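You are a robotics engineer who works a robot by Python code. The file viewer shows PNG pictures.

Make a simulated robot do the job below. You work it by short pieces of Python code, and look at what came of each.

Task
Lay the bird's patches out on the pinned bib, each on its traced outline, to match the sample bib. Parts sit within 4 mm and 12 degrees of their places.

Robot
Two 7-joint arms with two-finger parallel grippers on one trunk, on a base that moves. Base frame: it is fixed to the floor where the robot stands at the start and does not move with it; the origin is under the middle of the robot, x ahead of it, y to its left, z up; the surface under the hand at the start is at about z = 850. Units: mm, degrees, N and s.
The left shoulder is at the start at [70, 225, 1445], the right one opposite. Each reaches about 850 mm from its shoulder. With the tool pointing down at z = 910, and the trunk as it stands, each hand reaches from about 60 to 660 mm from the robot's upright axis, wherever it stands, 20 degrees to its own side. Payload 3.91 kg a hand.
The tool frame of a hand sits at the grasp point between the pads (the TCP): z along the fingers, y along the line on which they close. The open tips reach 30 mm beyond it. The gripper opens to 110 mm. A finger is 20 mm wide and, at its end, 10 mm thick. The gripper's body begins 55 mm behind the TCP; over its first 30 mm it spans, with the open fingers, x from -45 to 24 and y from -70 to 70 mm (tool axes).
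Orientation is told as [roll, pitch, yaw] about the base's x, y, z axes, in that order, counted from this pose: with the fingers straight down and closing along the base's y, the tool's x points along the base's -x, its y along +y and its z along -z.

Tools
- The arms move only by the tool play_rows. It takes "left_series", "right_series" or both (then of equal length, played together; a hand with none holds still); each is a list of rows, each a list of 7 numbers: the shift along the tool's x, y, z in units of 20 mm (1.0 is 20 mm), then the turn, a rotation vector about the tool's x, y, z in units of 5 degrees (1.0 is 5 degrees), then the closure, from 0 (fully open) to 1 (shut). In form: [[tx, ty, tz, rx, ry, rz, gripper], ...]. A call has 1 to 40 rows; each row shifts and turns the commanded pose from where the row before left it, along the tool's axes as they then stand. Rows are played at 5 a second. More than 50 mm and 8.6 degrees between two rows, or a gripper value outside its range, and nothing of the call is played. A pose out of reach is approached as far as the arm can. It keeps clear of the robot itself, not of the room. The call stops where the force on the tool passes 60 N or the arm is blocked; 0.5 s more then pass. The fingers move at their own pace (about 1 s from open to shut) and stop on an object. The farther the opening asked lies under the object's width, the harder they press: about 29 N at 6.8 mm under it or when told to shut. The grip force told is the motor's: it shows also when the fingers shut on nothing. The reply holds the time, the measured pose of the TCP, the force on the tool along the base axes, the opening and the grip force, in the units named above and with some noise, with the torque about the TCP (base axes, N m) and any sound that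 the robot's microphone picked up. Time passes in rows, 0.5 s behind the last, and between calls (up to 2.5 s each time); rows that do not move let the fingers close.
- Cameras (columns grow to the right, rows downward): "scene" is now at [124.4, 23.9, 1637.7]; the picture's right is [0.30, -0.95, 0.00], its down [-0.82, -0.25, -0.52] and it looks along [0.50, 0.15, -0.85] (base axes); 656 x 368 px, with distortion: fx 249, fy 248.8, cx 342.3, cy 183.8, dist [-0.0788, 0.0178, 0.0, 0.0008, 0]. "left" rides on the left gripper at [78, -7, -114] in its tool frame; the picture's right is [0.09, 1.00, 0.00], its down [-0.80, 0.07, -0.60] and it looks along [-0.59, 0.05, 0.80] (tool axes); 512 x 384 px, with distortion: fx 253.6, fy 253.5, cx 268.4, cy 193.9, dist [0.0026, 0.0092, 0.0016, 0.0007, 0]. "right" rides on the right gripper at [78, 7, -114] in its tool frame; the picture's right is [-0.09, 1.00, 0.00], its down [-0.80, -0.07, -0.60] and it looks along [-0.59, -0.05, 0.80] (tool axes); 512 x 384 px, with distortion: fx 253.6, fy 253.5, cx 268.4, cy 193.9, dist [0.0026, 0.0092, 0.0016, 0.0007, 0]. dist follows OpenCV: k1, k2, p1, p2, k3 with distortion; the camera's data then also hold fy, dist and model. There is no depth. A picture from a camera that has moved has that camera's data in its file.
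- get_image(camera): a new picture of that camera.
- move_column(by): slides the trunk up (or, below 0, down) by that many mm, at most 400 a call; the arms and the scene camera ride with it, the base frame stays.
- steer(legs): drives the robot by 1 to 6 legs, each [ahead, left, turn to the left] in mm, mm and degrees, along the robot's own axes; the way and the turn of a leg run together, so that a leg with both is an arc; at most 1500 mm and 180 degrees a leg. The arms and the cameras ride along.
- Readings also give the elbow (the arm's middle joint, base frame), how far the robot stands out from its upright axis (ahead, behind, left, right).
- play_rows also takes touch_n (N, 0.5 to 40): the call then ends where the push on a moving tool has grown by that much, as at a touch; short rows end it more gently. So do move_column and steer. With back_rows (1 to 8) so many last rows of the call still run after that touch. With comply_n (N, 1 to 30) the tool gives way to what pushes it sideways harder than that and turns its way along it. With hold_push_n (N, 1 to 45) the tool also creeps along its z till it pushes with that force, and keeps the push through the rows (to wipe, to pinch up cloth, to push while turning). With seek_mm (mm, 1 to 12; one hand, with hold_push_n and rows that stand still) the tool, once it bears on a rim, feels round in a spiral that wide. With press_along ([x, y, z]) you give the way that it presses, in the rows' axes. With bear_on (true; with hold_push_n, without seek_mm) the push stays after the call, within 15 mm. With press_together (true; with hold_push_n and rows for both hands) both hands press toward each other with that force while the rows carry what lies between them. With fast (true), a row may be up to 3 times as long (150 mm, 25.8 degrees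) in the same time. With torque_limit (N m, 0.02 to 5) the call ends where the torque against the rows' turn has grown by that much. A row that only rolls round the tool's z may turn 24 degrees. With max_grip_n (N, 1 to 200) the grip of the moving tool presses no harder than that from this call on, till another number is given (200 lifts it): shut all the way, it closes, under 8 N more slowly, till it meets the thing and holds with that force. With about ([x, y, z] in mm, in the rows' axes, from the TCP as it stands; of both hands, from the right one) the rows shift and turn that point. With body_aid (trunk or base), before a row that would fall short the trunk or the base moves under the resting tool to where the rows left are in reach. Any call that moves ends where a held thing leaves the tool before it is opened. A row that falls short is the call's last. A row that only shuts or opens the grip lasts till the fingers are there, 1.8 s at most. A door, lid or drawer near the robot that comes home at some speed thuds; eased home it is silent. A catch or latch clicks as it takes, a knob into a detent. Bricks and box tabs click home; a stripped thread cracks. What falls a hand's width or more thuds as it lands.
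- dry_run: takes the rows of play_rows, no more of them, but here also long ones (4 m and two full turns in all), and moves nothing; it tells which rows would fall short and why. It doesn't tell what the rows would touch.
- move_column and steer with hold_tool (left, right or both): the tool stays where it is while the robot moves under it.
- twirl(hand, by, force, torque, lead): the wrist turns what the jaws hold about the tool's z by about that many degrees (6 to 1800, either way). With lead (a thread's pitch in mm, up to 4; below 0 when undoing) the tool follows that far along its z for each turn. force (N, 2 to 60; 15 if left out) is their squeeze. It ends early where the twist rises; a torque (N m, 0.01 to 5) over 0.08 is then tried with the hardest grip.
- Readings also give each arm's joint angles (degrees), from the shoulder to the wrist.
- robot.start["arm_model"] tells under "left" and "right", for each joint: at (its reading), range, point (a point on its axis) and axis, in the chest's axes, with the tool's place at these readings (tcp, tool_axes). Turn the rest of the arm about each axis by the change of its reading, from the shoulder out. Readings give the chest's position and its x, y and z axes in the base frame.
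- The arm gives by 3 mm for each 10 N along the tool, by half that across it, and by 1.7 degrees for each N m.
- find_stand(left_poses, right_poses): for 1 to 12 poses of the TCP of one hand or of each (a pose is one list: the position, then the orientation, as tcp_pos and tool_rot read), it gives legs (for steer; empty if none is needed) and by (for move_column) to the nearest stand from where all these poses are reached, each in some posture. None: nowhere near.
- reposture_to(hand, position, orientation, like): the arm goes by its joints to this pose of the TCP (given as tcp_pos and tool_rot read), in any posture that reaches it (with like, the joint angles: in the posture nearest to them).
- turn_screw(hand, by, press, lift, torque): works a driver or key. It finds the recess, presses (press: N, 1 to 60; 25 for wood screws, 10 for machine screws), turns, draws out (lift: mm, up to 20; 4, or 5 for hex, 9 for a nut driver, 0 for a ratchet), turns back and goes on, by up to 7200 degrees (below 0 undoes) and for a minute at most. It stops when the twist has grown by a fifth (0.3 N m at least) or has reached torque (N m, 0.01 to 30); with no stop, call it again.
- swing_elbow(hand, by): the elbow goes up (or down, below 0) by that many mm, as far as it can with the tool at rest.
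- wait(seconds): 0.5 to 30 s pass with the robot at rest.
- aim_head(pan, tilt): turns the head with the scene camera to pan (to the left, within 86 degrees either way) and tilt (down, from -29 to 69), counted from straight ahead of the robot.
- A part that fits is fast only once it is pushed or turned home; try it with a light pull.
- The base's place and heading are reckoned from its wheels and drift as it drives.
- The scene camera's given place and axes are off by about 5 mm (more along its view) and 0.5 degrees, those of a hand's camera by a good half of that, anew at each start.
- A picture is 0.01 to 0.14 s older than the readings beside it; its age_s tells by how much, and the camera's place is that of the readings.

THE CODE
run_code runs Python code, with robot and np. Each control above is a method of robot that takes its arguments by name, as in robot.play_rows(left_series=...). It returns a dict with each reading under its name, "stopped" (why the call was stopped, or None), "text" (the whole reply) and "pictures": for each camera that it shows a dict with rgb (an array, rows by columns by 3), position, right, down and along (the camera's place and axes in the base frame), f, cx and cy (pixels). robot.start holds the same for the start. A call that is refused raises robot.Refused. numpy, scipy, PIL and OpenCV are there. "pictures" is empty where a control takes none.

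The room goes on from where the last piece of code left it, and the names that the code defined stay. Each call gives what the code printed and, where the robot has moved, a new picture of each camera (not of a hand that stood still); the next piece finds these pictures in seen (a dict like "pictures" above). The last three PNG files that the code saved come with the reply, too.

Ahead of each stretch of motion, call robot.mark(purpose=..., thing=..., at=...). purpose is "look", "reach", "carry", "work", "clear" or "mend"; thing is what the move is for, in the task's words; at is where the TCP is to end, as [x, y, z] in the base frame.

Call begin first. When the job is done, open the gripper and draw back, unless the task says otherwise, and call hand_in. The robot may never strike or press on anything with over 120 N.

Request:
begin()

```text
The code runs in /workdir/runs/start0.
t: 0.0
left_tcp_pos: [490.1, 399.6, 1193.9]
left_tool_rot: [-0.1, 0.0, -0.1]
left_contact_force: [0.7, -0.3, -0.7]
left_moment: [0.02, 0.01, 0.04]
left_grip_width: 109.7
left_finger_force: 0.1
left_joint angles: [-45.1, 128.1, 26.6, 95.0, -62.5, 23.5, 124.0]
left_elbow: [217.3, 455.1, 1568.2]
right_tcp_pos: [591.0, -63.9, 1122.1]
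right_tool_rot: [0.0, 0.1, -0.1]
right_contact_force: [1.1, -0.3, -0.5]
right_moment: [-0.03, 0.03, -0.01]
right_grip_width: 110.0
right_finger_force: 0.1
right_joint angles: [35.2, -13.4, -4.9, 71.8, -24.3, -109.9, 34.8]
right_elbow: [255.3, -156.6, 1215.8]
trunk travel left (down, up): [-940.0, 0.0]
robot x, y, heading: [-1.3, -0.3, -0.3]
stands out: [642.0, 265.0, 536.0, 289.0]
chest position: [7.2, 2.5, 1445.3]
chest axes: [[1.0, 0.0, -0.0044], [0.0, 1.0, -0.0018], [0.0044, 0.0018, 1.0]]
head pan, tilt: [17.3, 58.4]
at 0 s; pictures: scene, right, left
```

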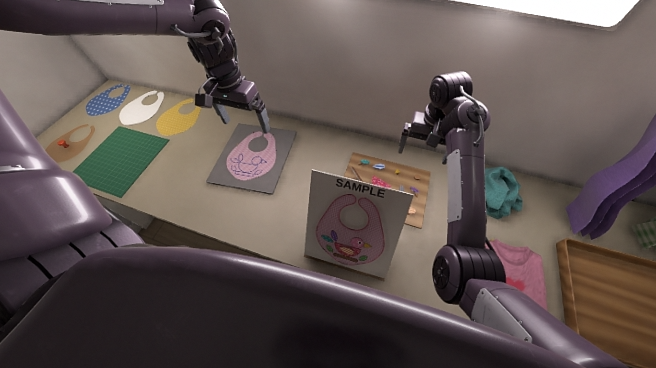

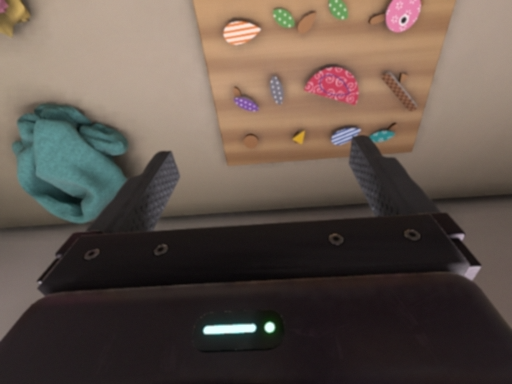

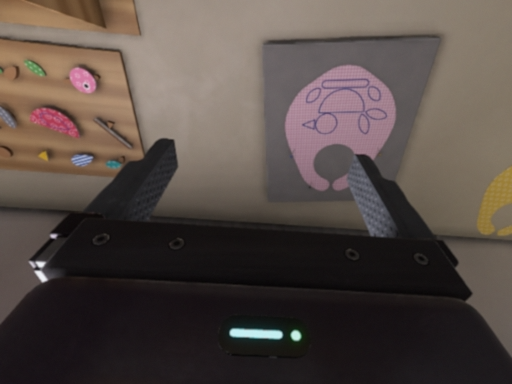

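```python
import cv2, os
from PIL import Image
S=robot.start
print(S.keys())
for k,p in S['pictures'].items():
    print(k,{a:(b if a!='rgb' else b.shape) for a,b in p.items()})
print(S['arm_model'])
def crop(p,box,sc,name):
    im=Image.fromarray(p['rgb'] if isinstance(p,dict) else p).crop(box)
    im=im.resize((int(im.width*sc),int(im.height*sc)),Image.BICUBIC); im.save(name)
crop(S['pictures']['scene'],(290,140,450,290),6,'a.png')
crop(S['pictures']['right'],(180,0,470,180),4,'b.png')
crop(S['pictures']['left'],(250,20,450,220),5,'c.png')
```

```text
dict_keys(['stopped', 'text', 't', 'left_tcp_pos', 'left_tool_rot', 'left_contact_force', 'left_moment', 'left_grip_width', 'left_finger_force', 'left_joint angles', 'left_elbow', 'right_tcp_pos', 'right_tool_rot', 'right_contact_force', 'right_moment', 'right_grip_width', 'right_finger_force', 'right_joint angles', 'right_elbow', 'trunk travel left (down, up)', 'robot x, y, heading', 'stands out', 'chest position', 'chest axes', 'head pan, tilt', 'pictures', 'arm_model'])
scene {'position': array([ 124.4,   23.9, 1637.7]), 'right': array([ 2.976e-01, -9.547e-01,  4.000e-04]), 'down': array([-0.8151, -0.2543, -0.5205]), 'along': array([ 0.497 ,  0.1546, -0.8539]), 'f': 249.0, 'cx': 342.3, 'cy': 183.8, 'fy': 248.8, 'dist': array([-0.0788,  0.0178,  0.    ,  0.0008,  0.    ]), 'model': 'radial', 'age_s': 0.118, 'rgb': (368, 656, 3)}
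right {'position': array([ 512.8,  -56.1, 1236.1]), 'right': array([0.0866, 0.9962, 0.0011]), 'down': array([ 0.8017, -0.0703,  0.5936]), 'along': array([ 0.5914, -0.0505, -0.8048]), 'f': 253.6, 'cx': 268.4, 'cy': 193.9, 'fy': 253.5, 'dist': array([0.0026, 0.0092, 0.0016, 0.0007, 0.    ]), 'model': 'radial', 'age_s': 0.123, 'rgb': (384, 512, 3)}
left {'position': array([ 412.6,  390.7, 1307.8]), 'right': array([-8.91e-02,  9.96e-01, -7.00e-04]), 'down': array([0.8016, 0.0721, 0.5936]), 'along': array([ 0.5913,  0.0523, -0.8048]), 'f': 253.6, 'cx': 268.4, 'cy': 193.9, 'fy': 253.5, 'dist': array([0.0026, 0.0092, 0.0016, 0.0007, 0.    ]), 'model': 'radial', 'age_s': 0.11, 'rgb': (384, 512, 3)}
{'left': {'at': [-45.07, 128.1, 26.56, 95.01, -62.48, 23.46, 124.02], 'range': [[-66.0, 170.0], [-23.0, 147.0], [-147.0, 147.0], [2.0, 144.0], [-84.0, 84.0], [-115.0, 115.0], [-172.0, 172.0]], 'point': [[63.6, 152.4, 0.8], [63.6, 222.4, 0.9], [102.8, 293.2, 40.4], [211.7, 452.8, 125.0], [461.7, 370.3, 13.9], [478.9, 395.2, -54.7], [479.4, 395.3, -109.7]], 'axis': [[0.0, -1.0, -0.0018], [0.7093, 0.0013, -0.7049], [-0.4349, -0.7862, -0.4391], [-0.1789, 0.5533, -0.8135], [-0.5103, -0.7592, -0.4041], [-0.8287, 0.5597, -0.005], [-0.0078, -0.0025, 1.0]], 'slides': [False, False, False, False, False, False, False], 'tcp': [480.4, 395.7, -244.7], 'tool_axes': [[-1.0, 0.0002, -0.0078], [0.0002, 1.0, 0.0026], [0.0078, 0.0025, -1.0]]}, 'right': {'at': [35.21, -13.44, -4.87, 71.79, -24.32, -109.86, 34.83], 'range': [[-66.0, 170.0], [-23.0, 147.0], [-147.0, 147.0], [2.0, 144.0], [-84.0, 84.0], [-115.0, 115.0], [-172.0, 172.0]], 'point': [[63.6, -157.6, 0.2], [63.6, -227.6, 0.1], [114.4, -206.5, -71.2], [248.9, -155.8, -225.5], [521.5, -108.9, -153.9], [579.2, -68.7, -127.8], [579.6, -68.6, -182.8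]], 'axis': [[0.0, -1.0, -0.0018], [-0.8144, 0.001, -0.5802], [0.5643, 0.2339, -0.7917], [0.2035, -0.9688, -0.1411], [0.2861, 0.1967, -0.9378], [0.5711, -0.8209, 0.002], [0.0077, 0.0029, -1.0]], 'slides': [False, False, False, False, False, False, False], 'tcp': [580.7, -68.2, -317.8], 'tool_axes': [[-1.0, 0.0002, -0.0077], [0.0002, 1.0, 0.0029], [0.0077, 0.0029, -1.0]]}}
at 0 s; pictures: a.png, b.png, c.png
```

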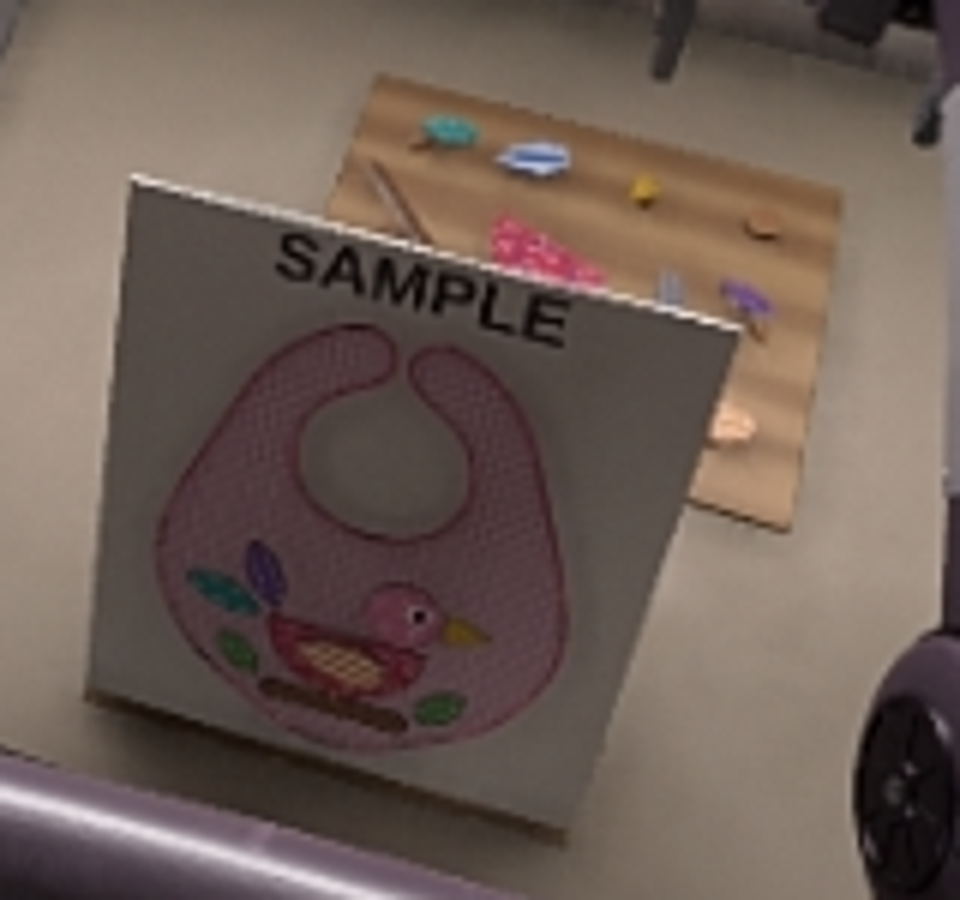

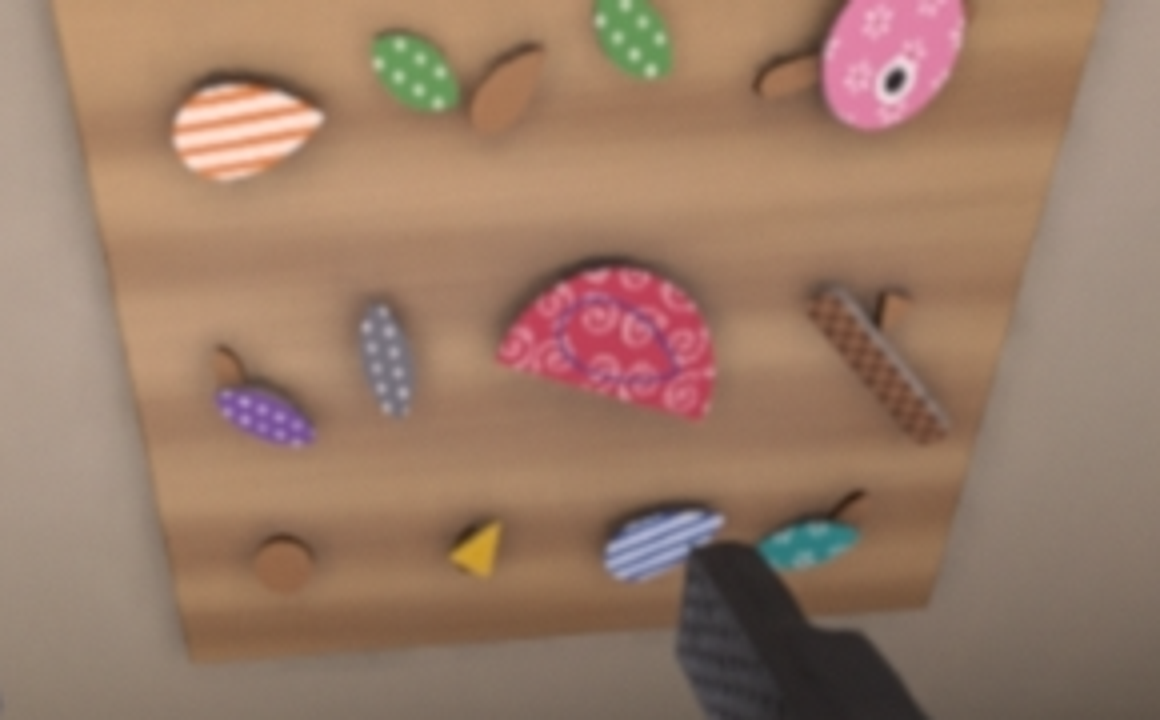

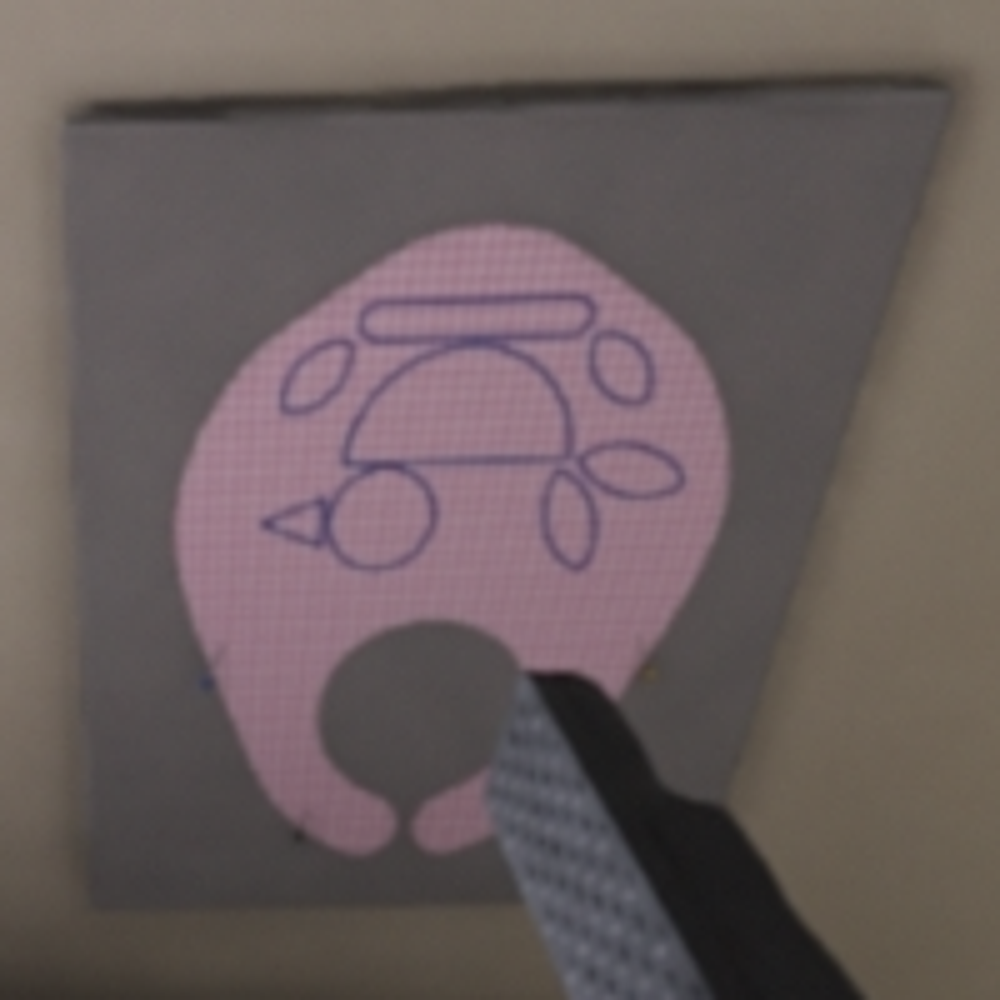

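```python
from scipy.spatial.transform import Rotation as Rot
def grab(cam,n=6):
    ps=[]
    for i in range(n):
        r=robot.get_image(camera=cam); ps.append(r['pictures'][cam])
    p=dict(ps[-1]); p['rgb']=np.mean([q['rgb'].astype(float) for q in ps],0).round().astype(np.uint8)
    for k in ['position','right','down','along']: p[k]=np.mean([q[k] for q in ps],0)
    p['all']=[q['position'] for q in ps]
    p['r']=r
    return p
def KD(p): return np.array([[p['f'],0,p['cx']],[0,p['fy'],p['cy']],[0,0,1]]),np.array(p['dist'],float)
def RC(p):
    R=np.array([p['right'],p['down'],p['along']],float); u,s,v=np.linalg.svd(R); return u@v
def proj(p,X):
    X=np.asarray(X,float); sh=X.shape[:-1]
    c=(X.reshape(-1,3)-p['position'])@RC(p).T
    x=c[:,0]/c[:,2]; y=c[:,1]/c[:,2]; k1,k2,p1,p2,k3=p['dist']; r2=x*x+y*y
    f=1+k1*r2+k2*r2*r2+k3*r2**3
    xd=x*f+2*p1*x*y+p2*(r2+2*x*x); yd=y*f+p1*(r2+2*y*y)+2*p2*x*y
    return np.stack([xd*p['f']+p['cx'],yd*p['fy']+p['cy']],-1).reshape(*sh,2)
def ray(p,uv):
    K,D=KD(p); uv=np.asarray(uv,float).reshape(-1,1,2)
    n=cv2.undistortPoints(uv,K,D).reshape(-1,2)
    d=np.c_[n,np.ones(len(n))]@RC(p); return d/np.linalg.norm(d,axis=1,keepdims=True)
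def onz(p,uv,z):
    d=ray(p,uv); t=(z-p['position'][2])/d[:,2]; return p['position']+d*t[:,None]
def tri(obs):
    A=np.zeros((3,3));b=np.zeros(3)
    for p,uv in obs:
        d=ray(p,uv)[0]; M=np.eye(3)-np.outer(d,d); A+=M;b+=M@p['position']
    X=np.linalg.solve(A,b)
    return X,[np.round(proj(p,X)-uv,1) for p,uv in obs]
def ortho(p,x0,x1,y0,y1,z,s=4,grid=20,name=None,gain=1):
    # up = +x, left = +y
    xs=x1-(np.arange(int((x1-x0)*s))+.5)/s; ys=y1-(np.arange(int((y1-y0)*s))+.5)/s
    X,Y=np.meshgrid(xs,ys,indexing='ij'); uv=proj(p,np.stack([X,Y,np.full_like(X,z)],-1)).astype(np.float32)
    im=cv2.remap(p['rgb'],uv[...,0],uv[...,1],cv2.INTER_CUBIC)
    im=np.clip(im.astype(float)*gain,0,255).astype(np.uint8)
    if name:
        o=im.copy()
        if grid:
            for x in range(int(np.ceil(x0/grid)*grid),int(x1)+1,grid):
                r=int((x1-x)*s); cv2.line(o,(0,r),(12,r),(255,255,0),1); cv2.putText(o,str(x),(14,r+4),0,.4,(255,255,0),1)
                for y in range(int(np.ceil(y0/grid)*grid),int(y1)+1,grid):
                    cv2.drawMarker(o,(int((y1-y)*s),r),(255,255,0),0,5,1)
            for y in range(int(np.ceil(y0/grid)*grid),int(y1)+1,grid):
                c=int((y1-y)*s); cv2.putText(o,str(y),(c-12,12),0,.4,(255,255,0),1)
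        Image.fromarray(o).save(name)
    return im
P0={c:grab(c,8) for c in ['scene','left','right']}
print(P0['left']['all'],P0['left']['r']['text'])
ortho(P0['right'],420,720,-160,160,855,3.5,name='a.png')
ortho(P0['left'],420,720,-160,160,855,3.5,name='b.png',gain=1.3)
ortho(P0['left'],380,720,380,700,860,3.5,name='c.png',gain=1.3)
```

```text
[array([ 412.6,  390.7, 1307.8]), array([ 412.6,  390.7, 1307.8]), array([ 412.6,  390.7, 1307.8]), array([ 412.6,  390.7, 1307.8]), array([ 412.6,  390.7, 1307.8]), array([ 412.6,  390.7, 1307.8]), array([ 412.6,  390.7, 1307.8]), array([ 412.6,  390.7, 1307.8])] taken
at 0 s; pictures: a.png, b.png, c.png
```

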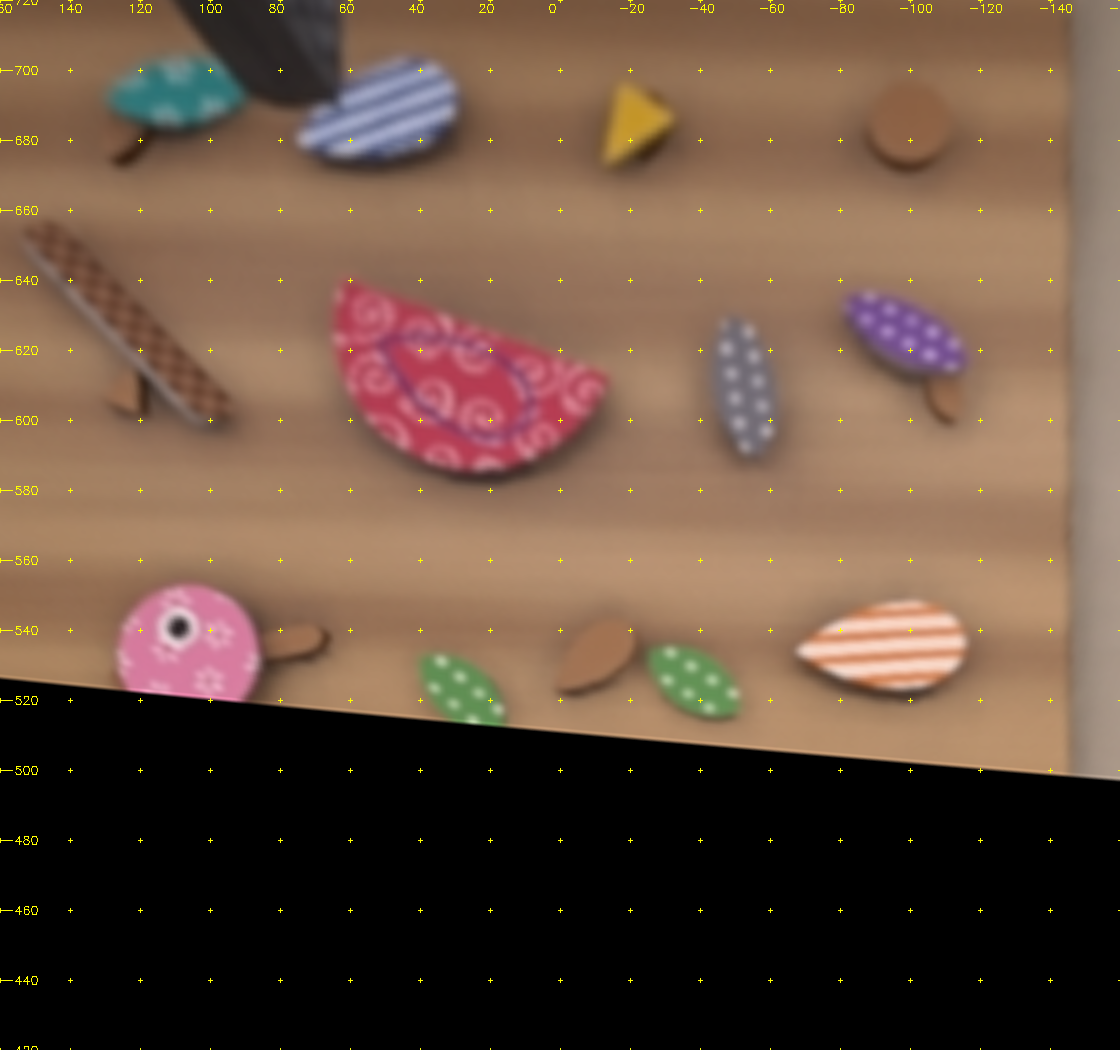

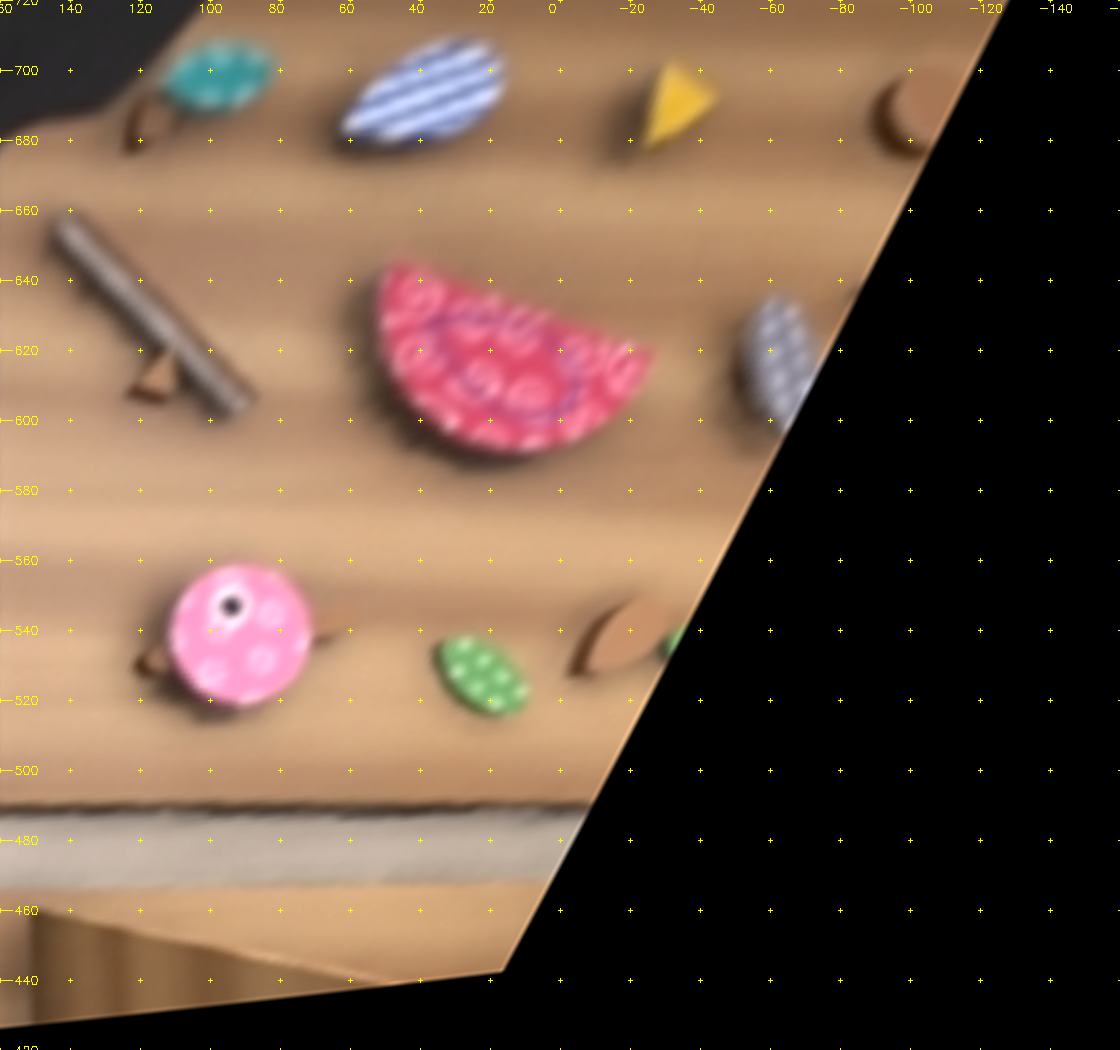

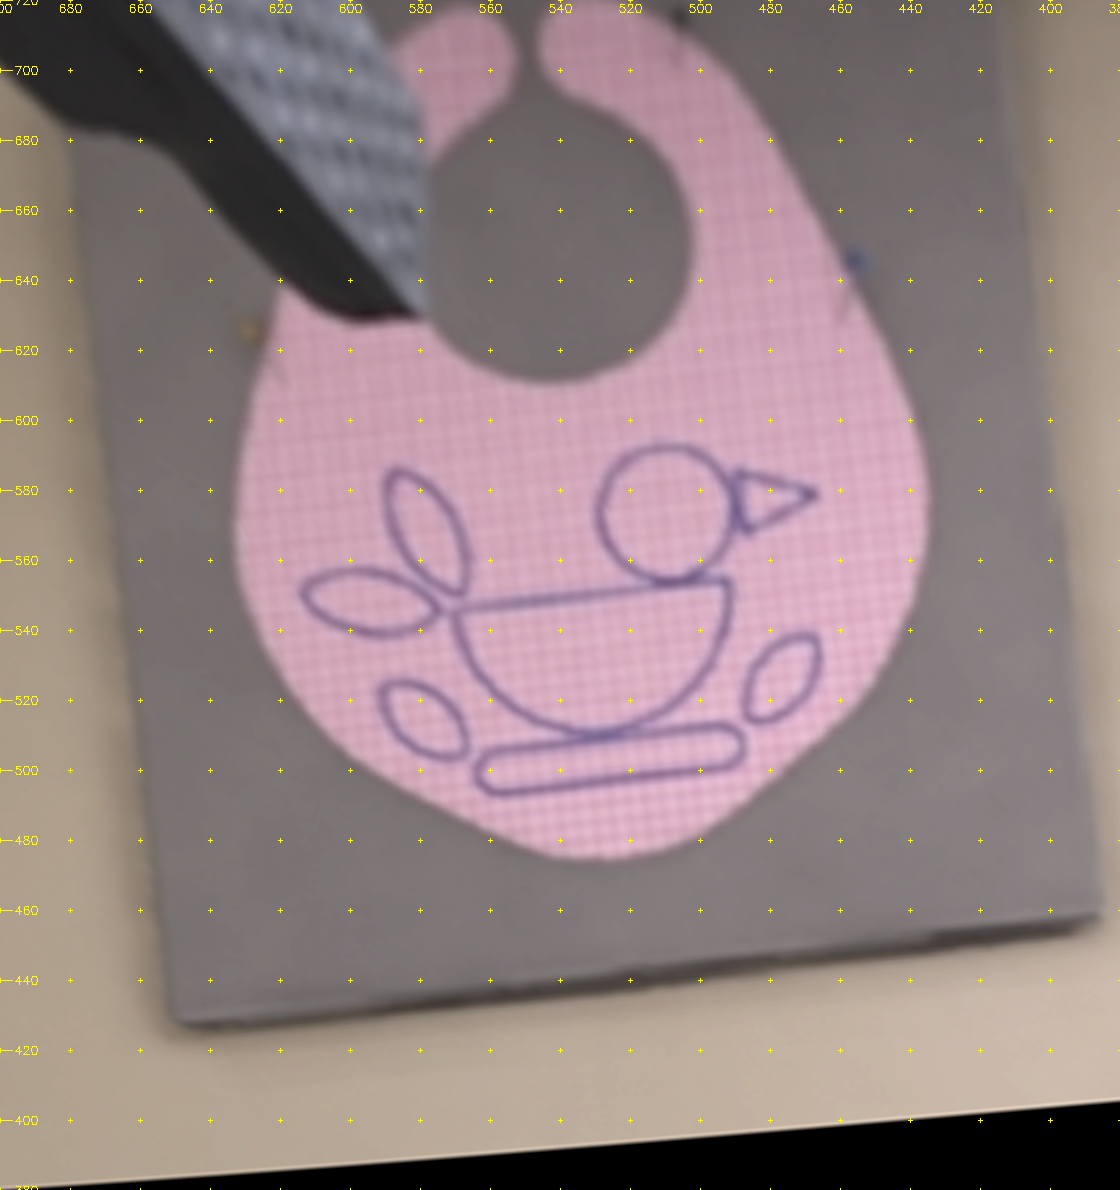

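```python
def o2uv(p,c,r,x1,y1,z,s): return proj(p,np.array([x1-r/s,y1-c/s,z]))
R_,L_,Sc=P0['right'],P0['left'],P0['scene']
pairs={'eye':((179,628),(232,606)),'bodyL':((343,277),(395,259)),'bodyR':((611,378),(655,350)),'beaktip':((604,168),(647,148)),'beakR':((676,118),(718,97)),
'leaf':((462,692),(484,675)),'riser leaf tip':((557,692),(583,672)),'blue tip':((297,140),(342,129)),'teal':((176,92),(218,76)),'brL':((27,240),(60,222)),'brR':((203,422),(240,410))}
for k,(a,b) in pairs.items():
    X,e=tri([(R_,o2uv(R_,*a,720,160,855,3.5)),(L_,o2uv(L_,*b,720,160,855,3.5))]); print(k,X.round(1),e)
# sample
src=np.float32([(133,180),(742,330),(567,833),(87,688)])/6+np.float32([290,140])-0.5
H=cv2.getPerspectiveTransform(src,np.float32([(0,0),(900,0),(900,1150),(0,1150)]))
Sc=grab('scene',20);P0['scene']=Sc
w=cv2.warpPerspective(Sc['rgb'],H,(900,1150),flags=cv2.INTER_LANCZOS4)
Image.fromarray(np.clip(w*2.2,0,255).astype(np.uint8)).save('a.png')
print(onz(Sc,src[2:],860))
for z in [1050,1100,1150,1200]: print(z,onz(Sc,src[:2],z))
ortho(Sc,300,800,-200,750,860,1.5,grid=50,name='b.png',gain=1.3)
crop(L_,(0,0,200,200),5,'c.png')
```

```text
eye [541.  103.  869.4] [array([0.1, 1.5]), array([-0.4, -1. ])]
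bodyL [637.4  58.  869.1] [array([0.1, 0.9]), array([-0.2, -0.7])]
bodyR [611.4 -15.4 867.6] [array([0.4, 2. ]), array([-0.7, -1.6])]
beaktip [668.8 -13.6 866.9] [array([0.2, 1.1]), array([-0.2, -0.9])]
beakR [683.  -33.5 866.6] [array([0.2, 1.2]), array([-0.2, -1. ])]
leaf [523.8  26.9 861.7] [array([0.2, 1.7]), array([-0.7, -1.2])]
riser leaf tip [5.24e+02 1.00e-01 8.63e+02] [array([0.3, 1.9]), array([-0.9, -1.4])]
blue tip [675.3  71.1 867.1] [array([0.1, 0.4]), array([-0.1, -0.3])]
teal [689.7 105.2 866.3] [array([0.1, 0.8]), array([-0.1, -0.6])]
brL [649.9 147.9 864. ] [array([0.1, 1.2]), array([-0.2, -0.9])]
brR [597.9  98.1 865. ] [array([0.1, 0.6]), array([-0.1, -0.4])]
[[296.75971644 -53.70383438 860.        ]
 [293.80053441 202.51773307 860.        ]]
1050 [[ 486.21031834  228.52721315 1050.        ]
 [ 491.21450809  -63.0928447  1050.        ]]
1100 [[ 455.42842976  211.1180577  1100.        ]
 [ 460.00687595  -55.69171787 1100.        ]]
1150 [[ 424.64654118  193.70890225 1150.        ]
 [ 428.79924382  -48.29059105 1150.        ]]
1200 [[ 393.86465261  176.2997468  1200.        ]
 [ 397.59161169  -40.88946422 1200.        ]]
at 0 s; pictures: a.png, b.png, c.png
```

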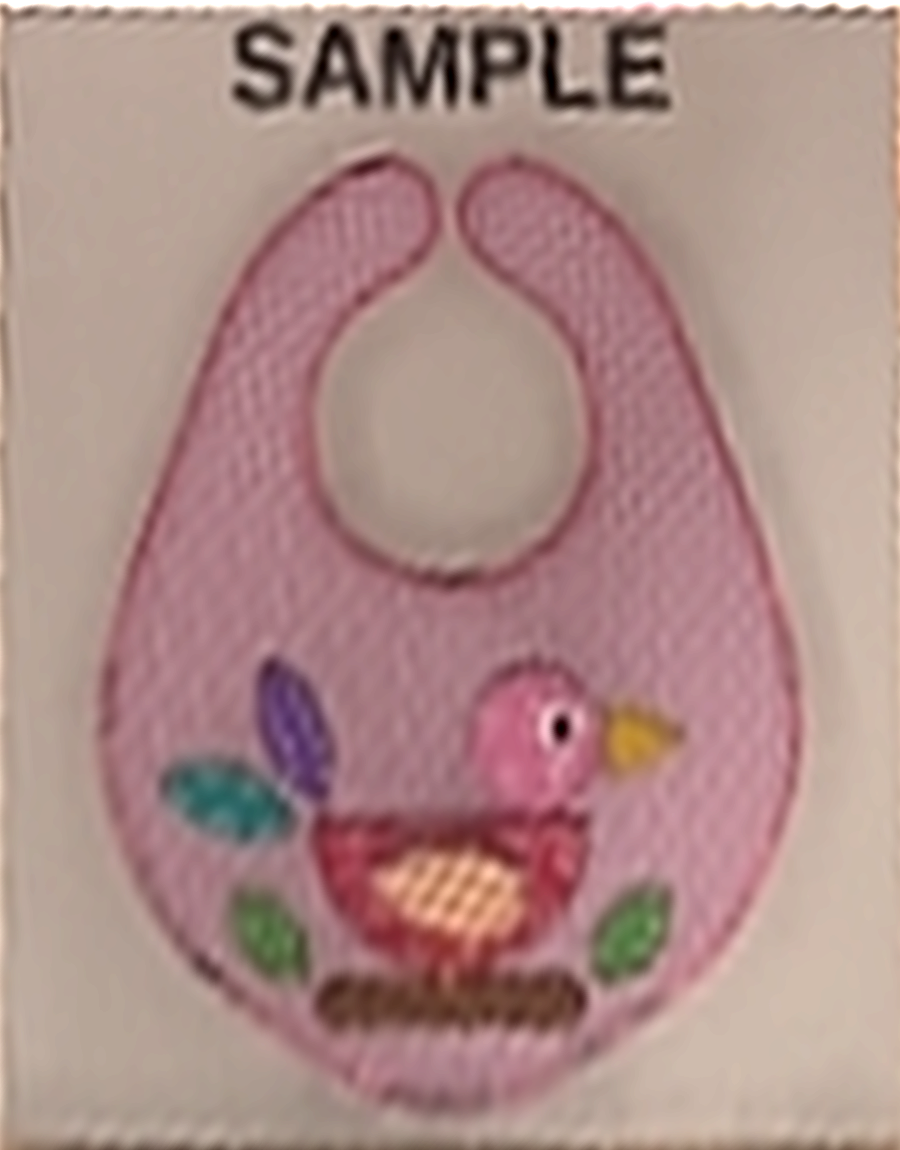

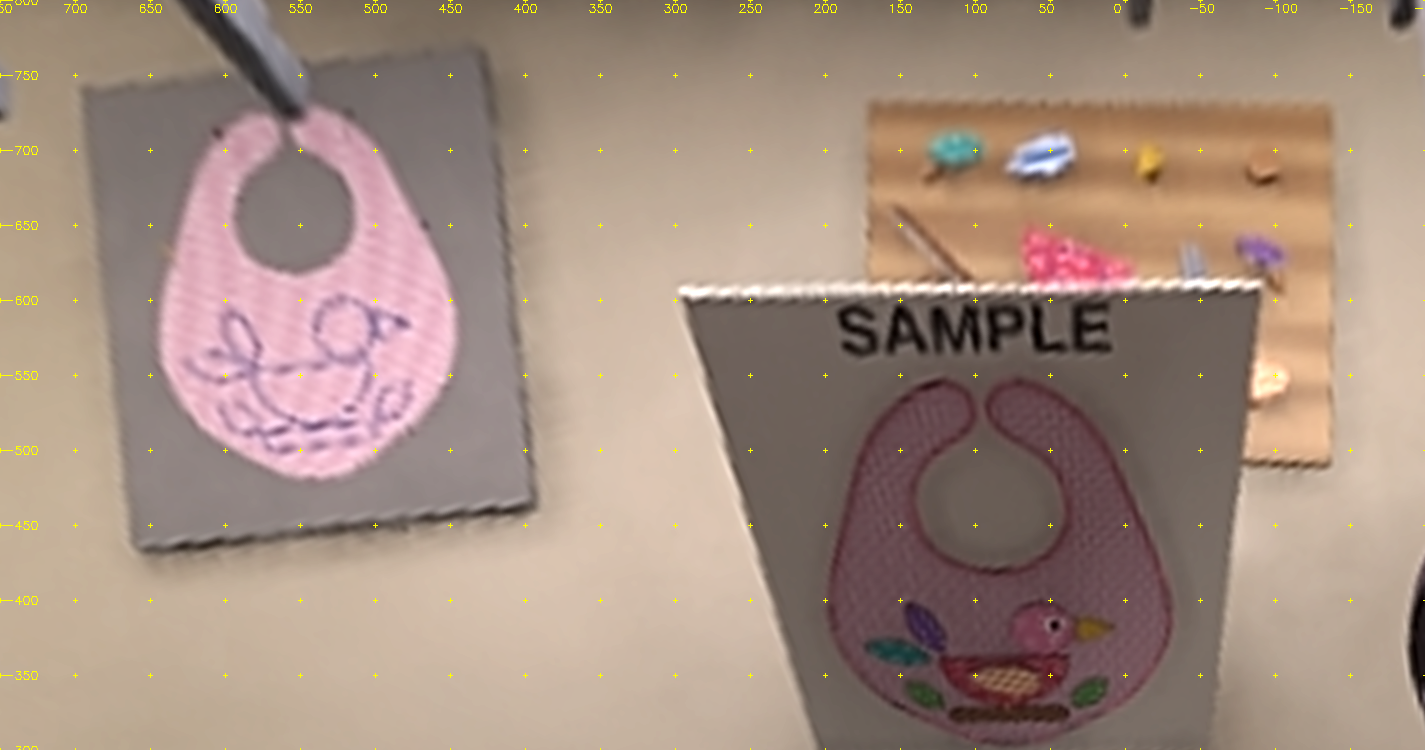

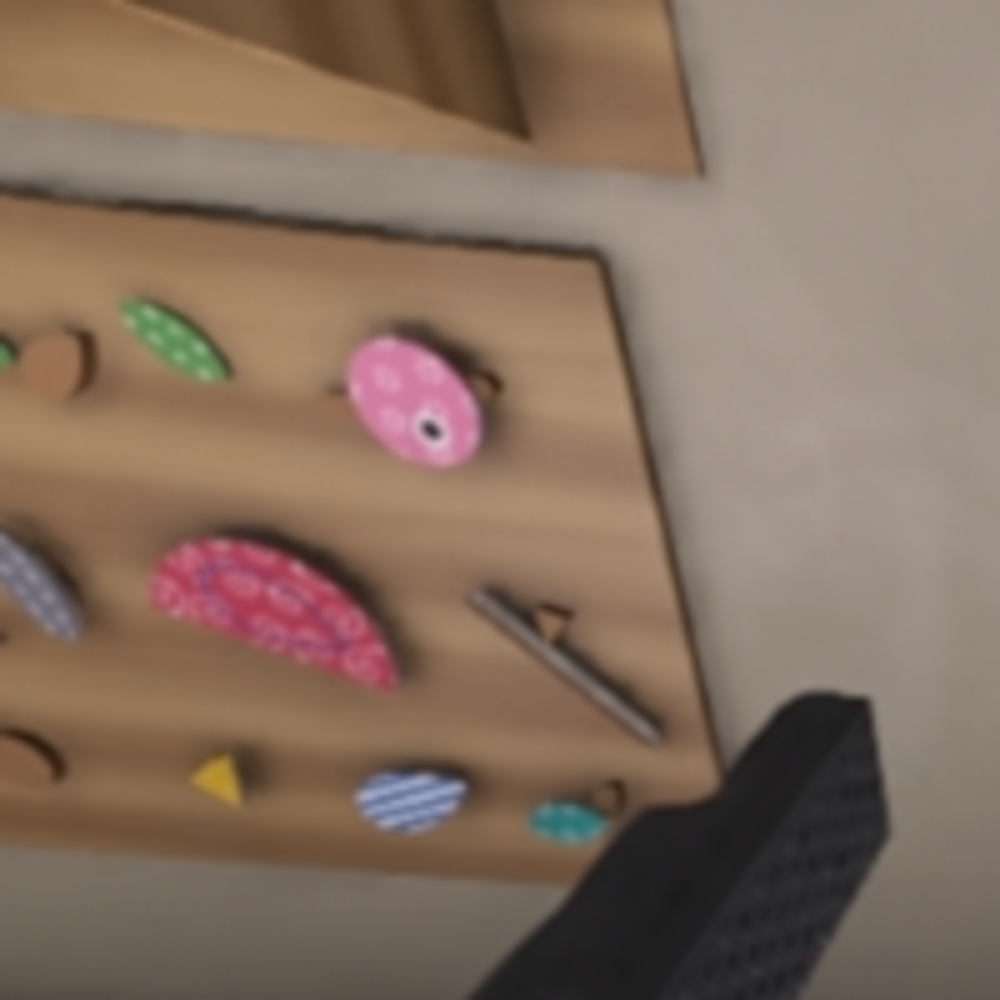

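```python
crop(np.clip(Sc['rgb']*1.8,0,255).astype(np.uint8),(0,60,460,330),3,'a.png')
print(onz(Sc,[(110,198),(200,233),(290,263)],850))
print('wall',onz(Sc,[(110,80),(330,125),(560,180)],850))
poses=[[683,-22,890,0,0,-90],[625,-100,890,0,0,-120],[535,-92,890,0,0,-90],[690,105,890,0,0,-90],[548,595,890,0,0,-90],[568,578,890,0,0,-150],[578,478,890,0,0,0]]
print(robot.find_stand(left_poses=poses))
for p in poses: print(p,robot.find_stand(left_poses=[p])['text'])
```

```text
[[258.66838512 992.90243839 850.        ]
 [252.2311897  569.42347564 850.        ]
 [256.38776241 236.46616588 850.        ]]
wall [[ 840.21526433 1583.37392605  850.        ]
 [ 853.27525354  306.91602244  850.        ]
 [ 855.68951973 -648.78963831  850.        ]]
{'stopped': None, 'text': 'legs: [[150.0, 0.0, 0.0], [0.0, 0.0, -15.0]]\nby: -200.0', 'legs': [[150.0, 0.0, 0.0], [0.0, 0.0, -15.0]], 'by': -200.0, 'pictures': {}}
[683, -22, 890, 0, 0, -90] legs: [[150.0, -75.0, 0.0]]
by: -200.0
[625, -100, 890, 0, 0, -120] legs: [[150.0, -150.0, 0.0]]
by: -100.0
[535, -92, 890, 0, 0, -90] legs: [[75.0, -75.0, 0.0]]
by: -100.0
[690, 105, 890, 0, 0, -90] legs: [[150.0, 0.0, 0.0]]
by: -200.0
[548, 595, 890, 0, 0, -90] legs: [[75.0, 75.0, 0.0]]
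by: -200.0
[568, 578, 890, 0, 0, -150] legs: [[150.0, 75.0, 0.0]]
by: -100.0
[578, 478, 890, 0, 0, 0] legs: [[75.0, 0.0, 0.0]]
by: -200.0
at 0 s; pictures: scene, a.png
```

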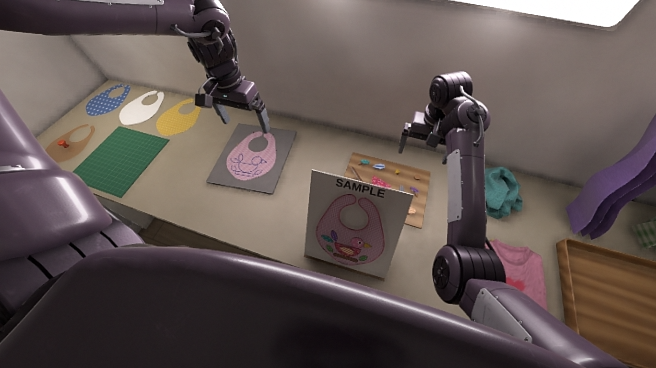

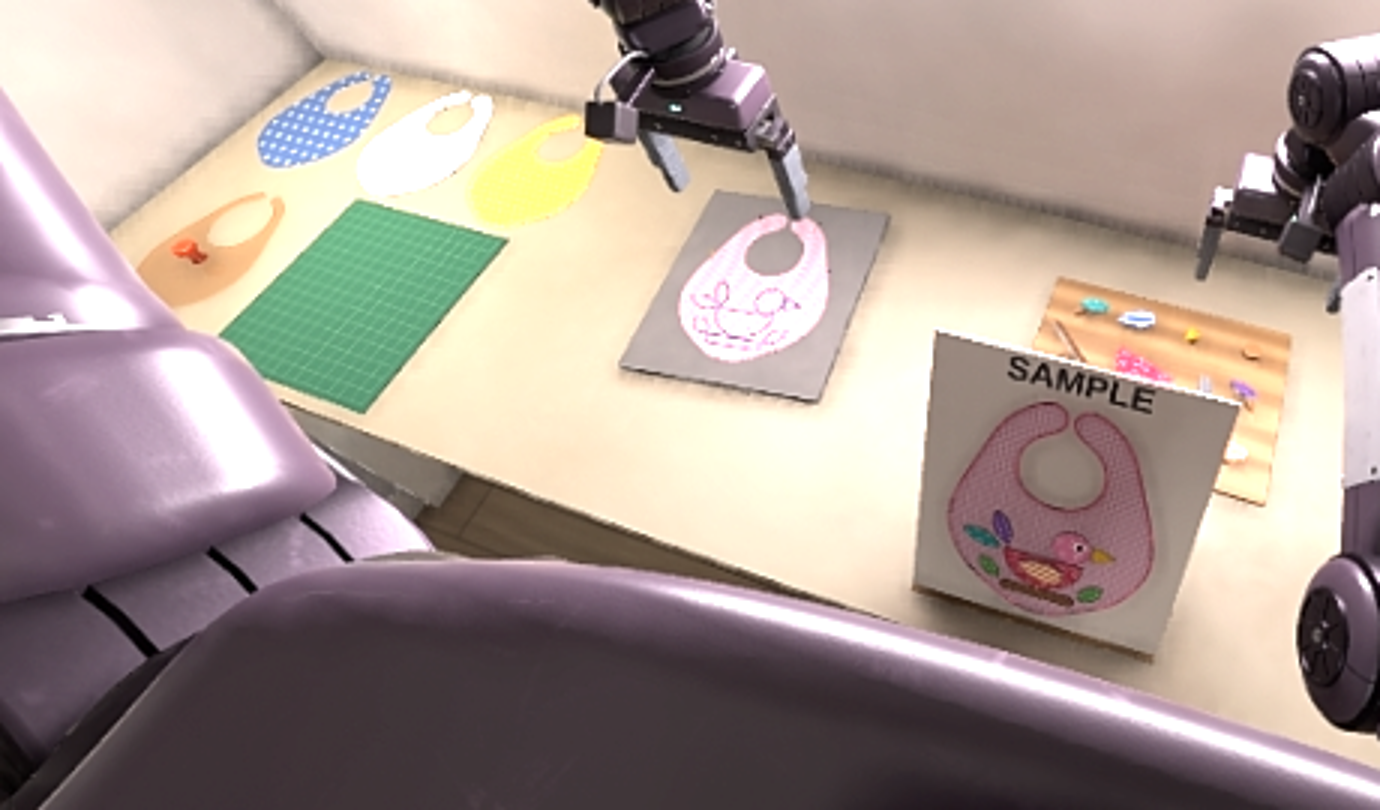

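```python
from scipy.optimize import least_squares
AM=S['arm_model']
def fk(h,q):
    m=AM[h]; R=np.eye(3); t=np.zeros(3); pts=[]
    for i in range(7):
        p=np.array(m['point'][i]); a=np.array(m['axis'][i]); a=a/np.linalg.norm(a)
        pts.append(R@p+t)
        Ri=cv2.Rodrigues(a*np.radians(q[i]-m['at'][i]))[0]
        t=t+R@(p-Ri@p); R=R@Ri
    pts.append(R@np.array(m['tcp'])+t)
    return np.array(pts),R@np.array(m['tool_axes']).T
R0=np.diag([-1.,1,-1])
def Rt(rpy): return Rot.from_euler('xyz',rpy,degrees=True).as_matrix()@R0
def rpy(R): return Rot.from_matrix(R@R0.T).as_euler('xyz',degrees=True)
def Rz(a): return Rot.from_euler('z',a,degrees=True).as_matrix()
def ik(h,pos,R,cp,cR,q0,w=0.02):
    rg=np.array(AM[h]['range'])
    def f(q):
        P,Rr=fk(h,q)
        return np.r_[cR@P[-1]+cp-pos, 200*cv2.Rodrigues((cR@Rr)@R.T)[0].ravel(), w*(q-q0)*np.array([1,1,1,1,1,1,.1])]
    s=least_squares(f,np.clip(q0,rg[:,0]+3.1,rg[:,1]-3.1),bounds=(rg[:,0]+3,rg[:,1]-3),max_nfev=40)
    P,_=fk(h,s.x)
    return s.x,np.linalg.norm(s.fun[:6]),P@cR.T+cp
P,_=fk('left',AM['left']['at']); print(np.linalg.norm(np.diff(P,axis=0),axis=1))
q0=np.array(AM['left']['at'])
tests=[[683,-22,890,-90],[625,-100,890,-120],[535,-92,890,-90],[524,-38,890,-131],[524,27,890,-131],[535,100,890,-131],[690,105,890,-90],[548,595,890,-90],[568,578,890,-150],[578,478,890,0]]
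for st in [(80,60,-30,-130),(60,100,-40,-130),(110,30,-20,-150)]:
    cR=Rz(st[2]); cp=np.array([st[0],st[1],1445+st[3]])+cR@np.array([8,3,0])
    print(st)
    for t in tests:
        q=q0.copy(); q[6]=124+t[3]+20
        q,e,P=ik('left',np.array(t[:3]),Rt([0,0,t[3]]),cp,cR,q)
        print(t,round(e,1),q.round(),'el',P[3].round(),'w',P[4].round())
```

```text
[ 70.00007143  90.05292888 210.92304284 285.74369634  74.97873032
  55.00236359 135.00429623]
(80, 60, -30, -130)
[683, -22, 890, -90] 89.5 [-63. 144.  23.  99. -25.  10.  90.] el [ 537.  252. 1413.] w [ 624.   80. 1202.]
[625, -100, 890, -120] 121.4 [-63. 144.  30. 106. -26.   6.  65.] el [ 537.  251. 1415.] w [ 586.   52. 1215.]
[535, -92, 890, -90] 110.6 [-63. 144.  31. 116. -28.   2. 100.] el [ 537.  250. 1415.] w [ 537.   50. 1212.]
[524, -38, 890, -131] 79.8 [-63. 144.  28. 118. -29.   0.  59.] el [ 537.  251. 1414.] w [ 530.   62. 1200.]
[524, 27, 890, -131] 45.6 [-63. 144.  23. 118. -29.  -1.  57.] el [ 537.  252. 1413.] w [ 530.   82. 1184.]
[535, 100, 890, -131] 11.7 [-63. 144.  15. 117. -28.  -2.  54.] el [ 538.  255. 1412.] w [ 538.  113. 1164.]
[690, 105, 890, -90] 35.3 [-63. 144.  12.  95. -23.  15.  85.] el [ 538.  256. 1411.] w [ 646.  135. 1176.]
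[548, 595, 890, -90] 0.0 [-32. 111. -62.  80.   6.  28.  42.] el [ 446.  440. 1389.] w [ 525.  569. 1147.]
[568, 578, 890, -150] 0.0 [-30. 111. -58.  80.  -1.  28. -20.] el [ 444.  441. 1390.] w [ 545.  552. 1146.]
[578, 478, 890, 0] 0.0 [-29. 116. -47.  95. -11.  18. 134.] el [ 452.  425. 1412.] w [ 562.  462. 1152.]
(60, 100, -40, -130)
[683, -22, 890, -90] 65.9 [-63. 144.  17.  94. -24.  14.  96.] el [ 544.  212. 1412.] w [ 631.   52. 1191.]
[625, -100, 890, -120] 95.4 [-63. 144.  25. 100. -26.  10.  71.] el [ 544.  210. 1414.] w [ 590.   20. 1205.]
[535, -92, 890, -90] 85.9 [-63. 144.  28. 111. -28.   4. 106.] el [ 543.  209. 1414.] w [ 538.   17. 1202.]
[524, -38, 890, -131] 57.1 [-63. 144.  24. 113. -29.   2.  65.] el [ 544.  210. 1413.] w [ 529.   33. 1190.]
[524, 27, 890, -131] 25.5 [-63. 144.  19. 115. -29.   1.  64.] el [ 544.  211. 1412.] w [ 528.   57. 1173.]
[535, 100, 890, -131] 0.0 [-63. 138.  13. 116. -30.  -2.  57.] el [ 547.  241. 1403.] w [ 538.  100. 1155.]
[690, 105, 890, -90] 17.7 [-63. 144.   3.  92. -17.  18.  92.] el [ 545.  216. 1410.] w [ 654.  120. 1164.]
[548, 595, 890, -90] 0.0 [-32. 109. -77.  82.  21.  24.  54.] el [ 481.  419. 1383.] w [ 523.  577. 1148.]
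[568, 578, 890, -150] 0.0 [-35. 111. -71.  82.  19.  25.  -5.] el [ 487.  410. 1385.] w [ 542.  560. 1148.]
[578, 478, 890, 0] 0.0 [-30. 118. -61.  97.   4.  17. 144.] el [ 490.  391. 1418.] w [ 561.  465. 1152.]
(110, 30, -20, -150)
[683, -22, 890, -90] 105.7 [-63. 144.  31. 104. -29.   8.  84.] el [ 527.  297. 1395.] w [ 618.  106. 1202.]
[625, -100, 890, -120] 140.2 [-63. 144.  37. 112. -28.   4.  60.] el [ 527.  295. 1396.] w [ 580.   83. 1213.]
[535, -92, 890, -90] 127.8 [-63. 144.  37. 121. -29.   0.  96.] el [ 527.  295. 1396.] w [ 534.   79. 1210.]
[524, -38, 890, -131] 94.5 [-63. 144.  35. 122. -31.  -1.  54.] el [ 527.  296. 1396.] w [ 528.   88. 1199.]
[524, 27, 890, -131] 57.2 [-63. 144.  30. 122. -33.  -2.  53.] el [ 527.  297. 1395.] w [ 528.  103. 1185.]
[535, 100, 890, -131] 19.3 [-63. 144.  24. 121. -34.  -2.  49.] el [ 527.  299. 1393.] w [ 537.  125. 1167.]
[690, 105, 890, -90] 45.0 [-63. 144.  22.  99. -30.  12.  78.] el [ 527.  299. 1393.] w [ 642.  150. 1178.]
[548, 595, 890, -90] 0.0 [-25. 112. -50.  82. -14.  28.  27.] el [ 401.  466. 1381.] w [ 532.  564. 1146.]
[568, 578, 890, -150] 0.0 [-26. 111. -44.  81. -20.  27. -34.] el [ 402.  467. 1376.] w [ 553.  548. 1147.]
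[578, 478, 890, 0] 0.0 [-26. 114. -34.  96. -26.  16. 124.] el [ 410.  456. 1392.] w [ 566.  460. 1152.]
at 0 s; pictures: none, as the robot has not moved
```

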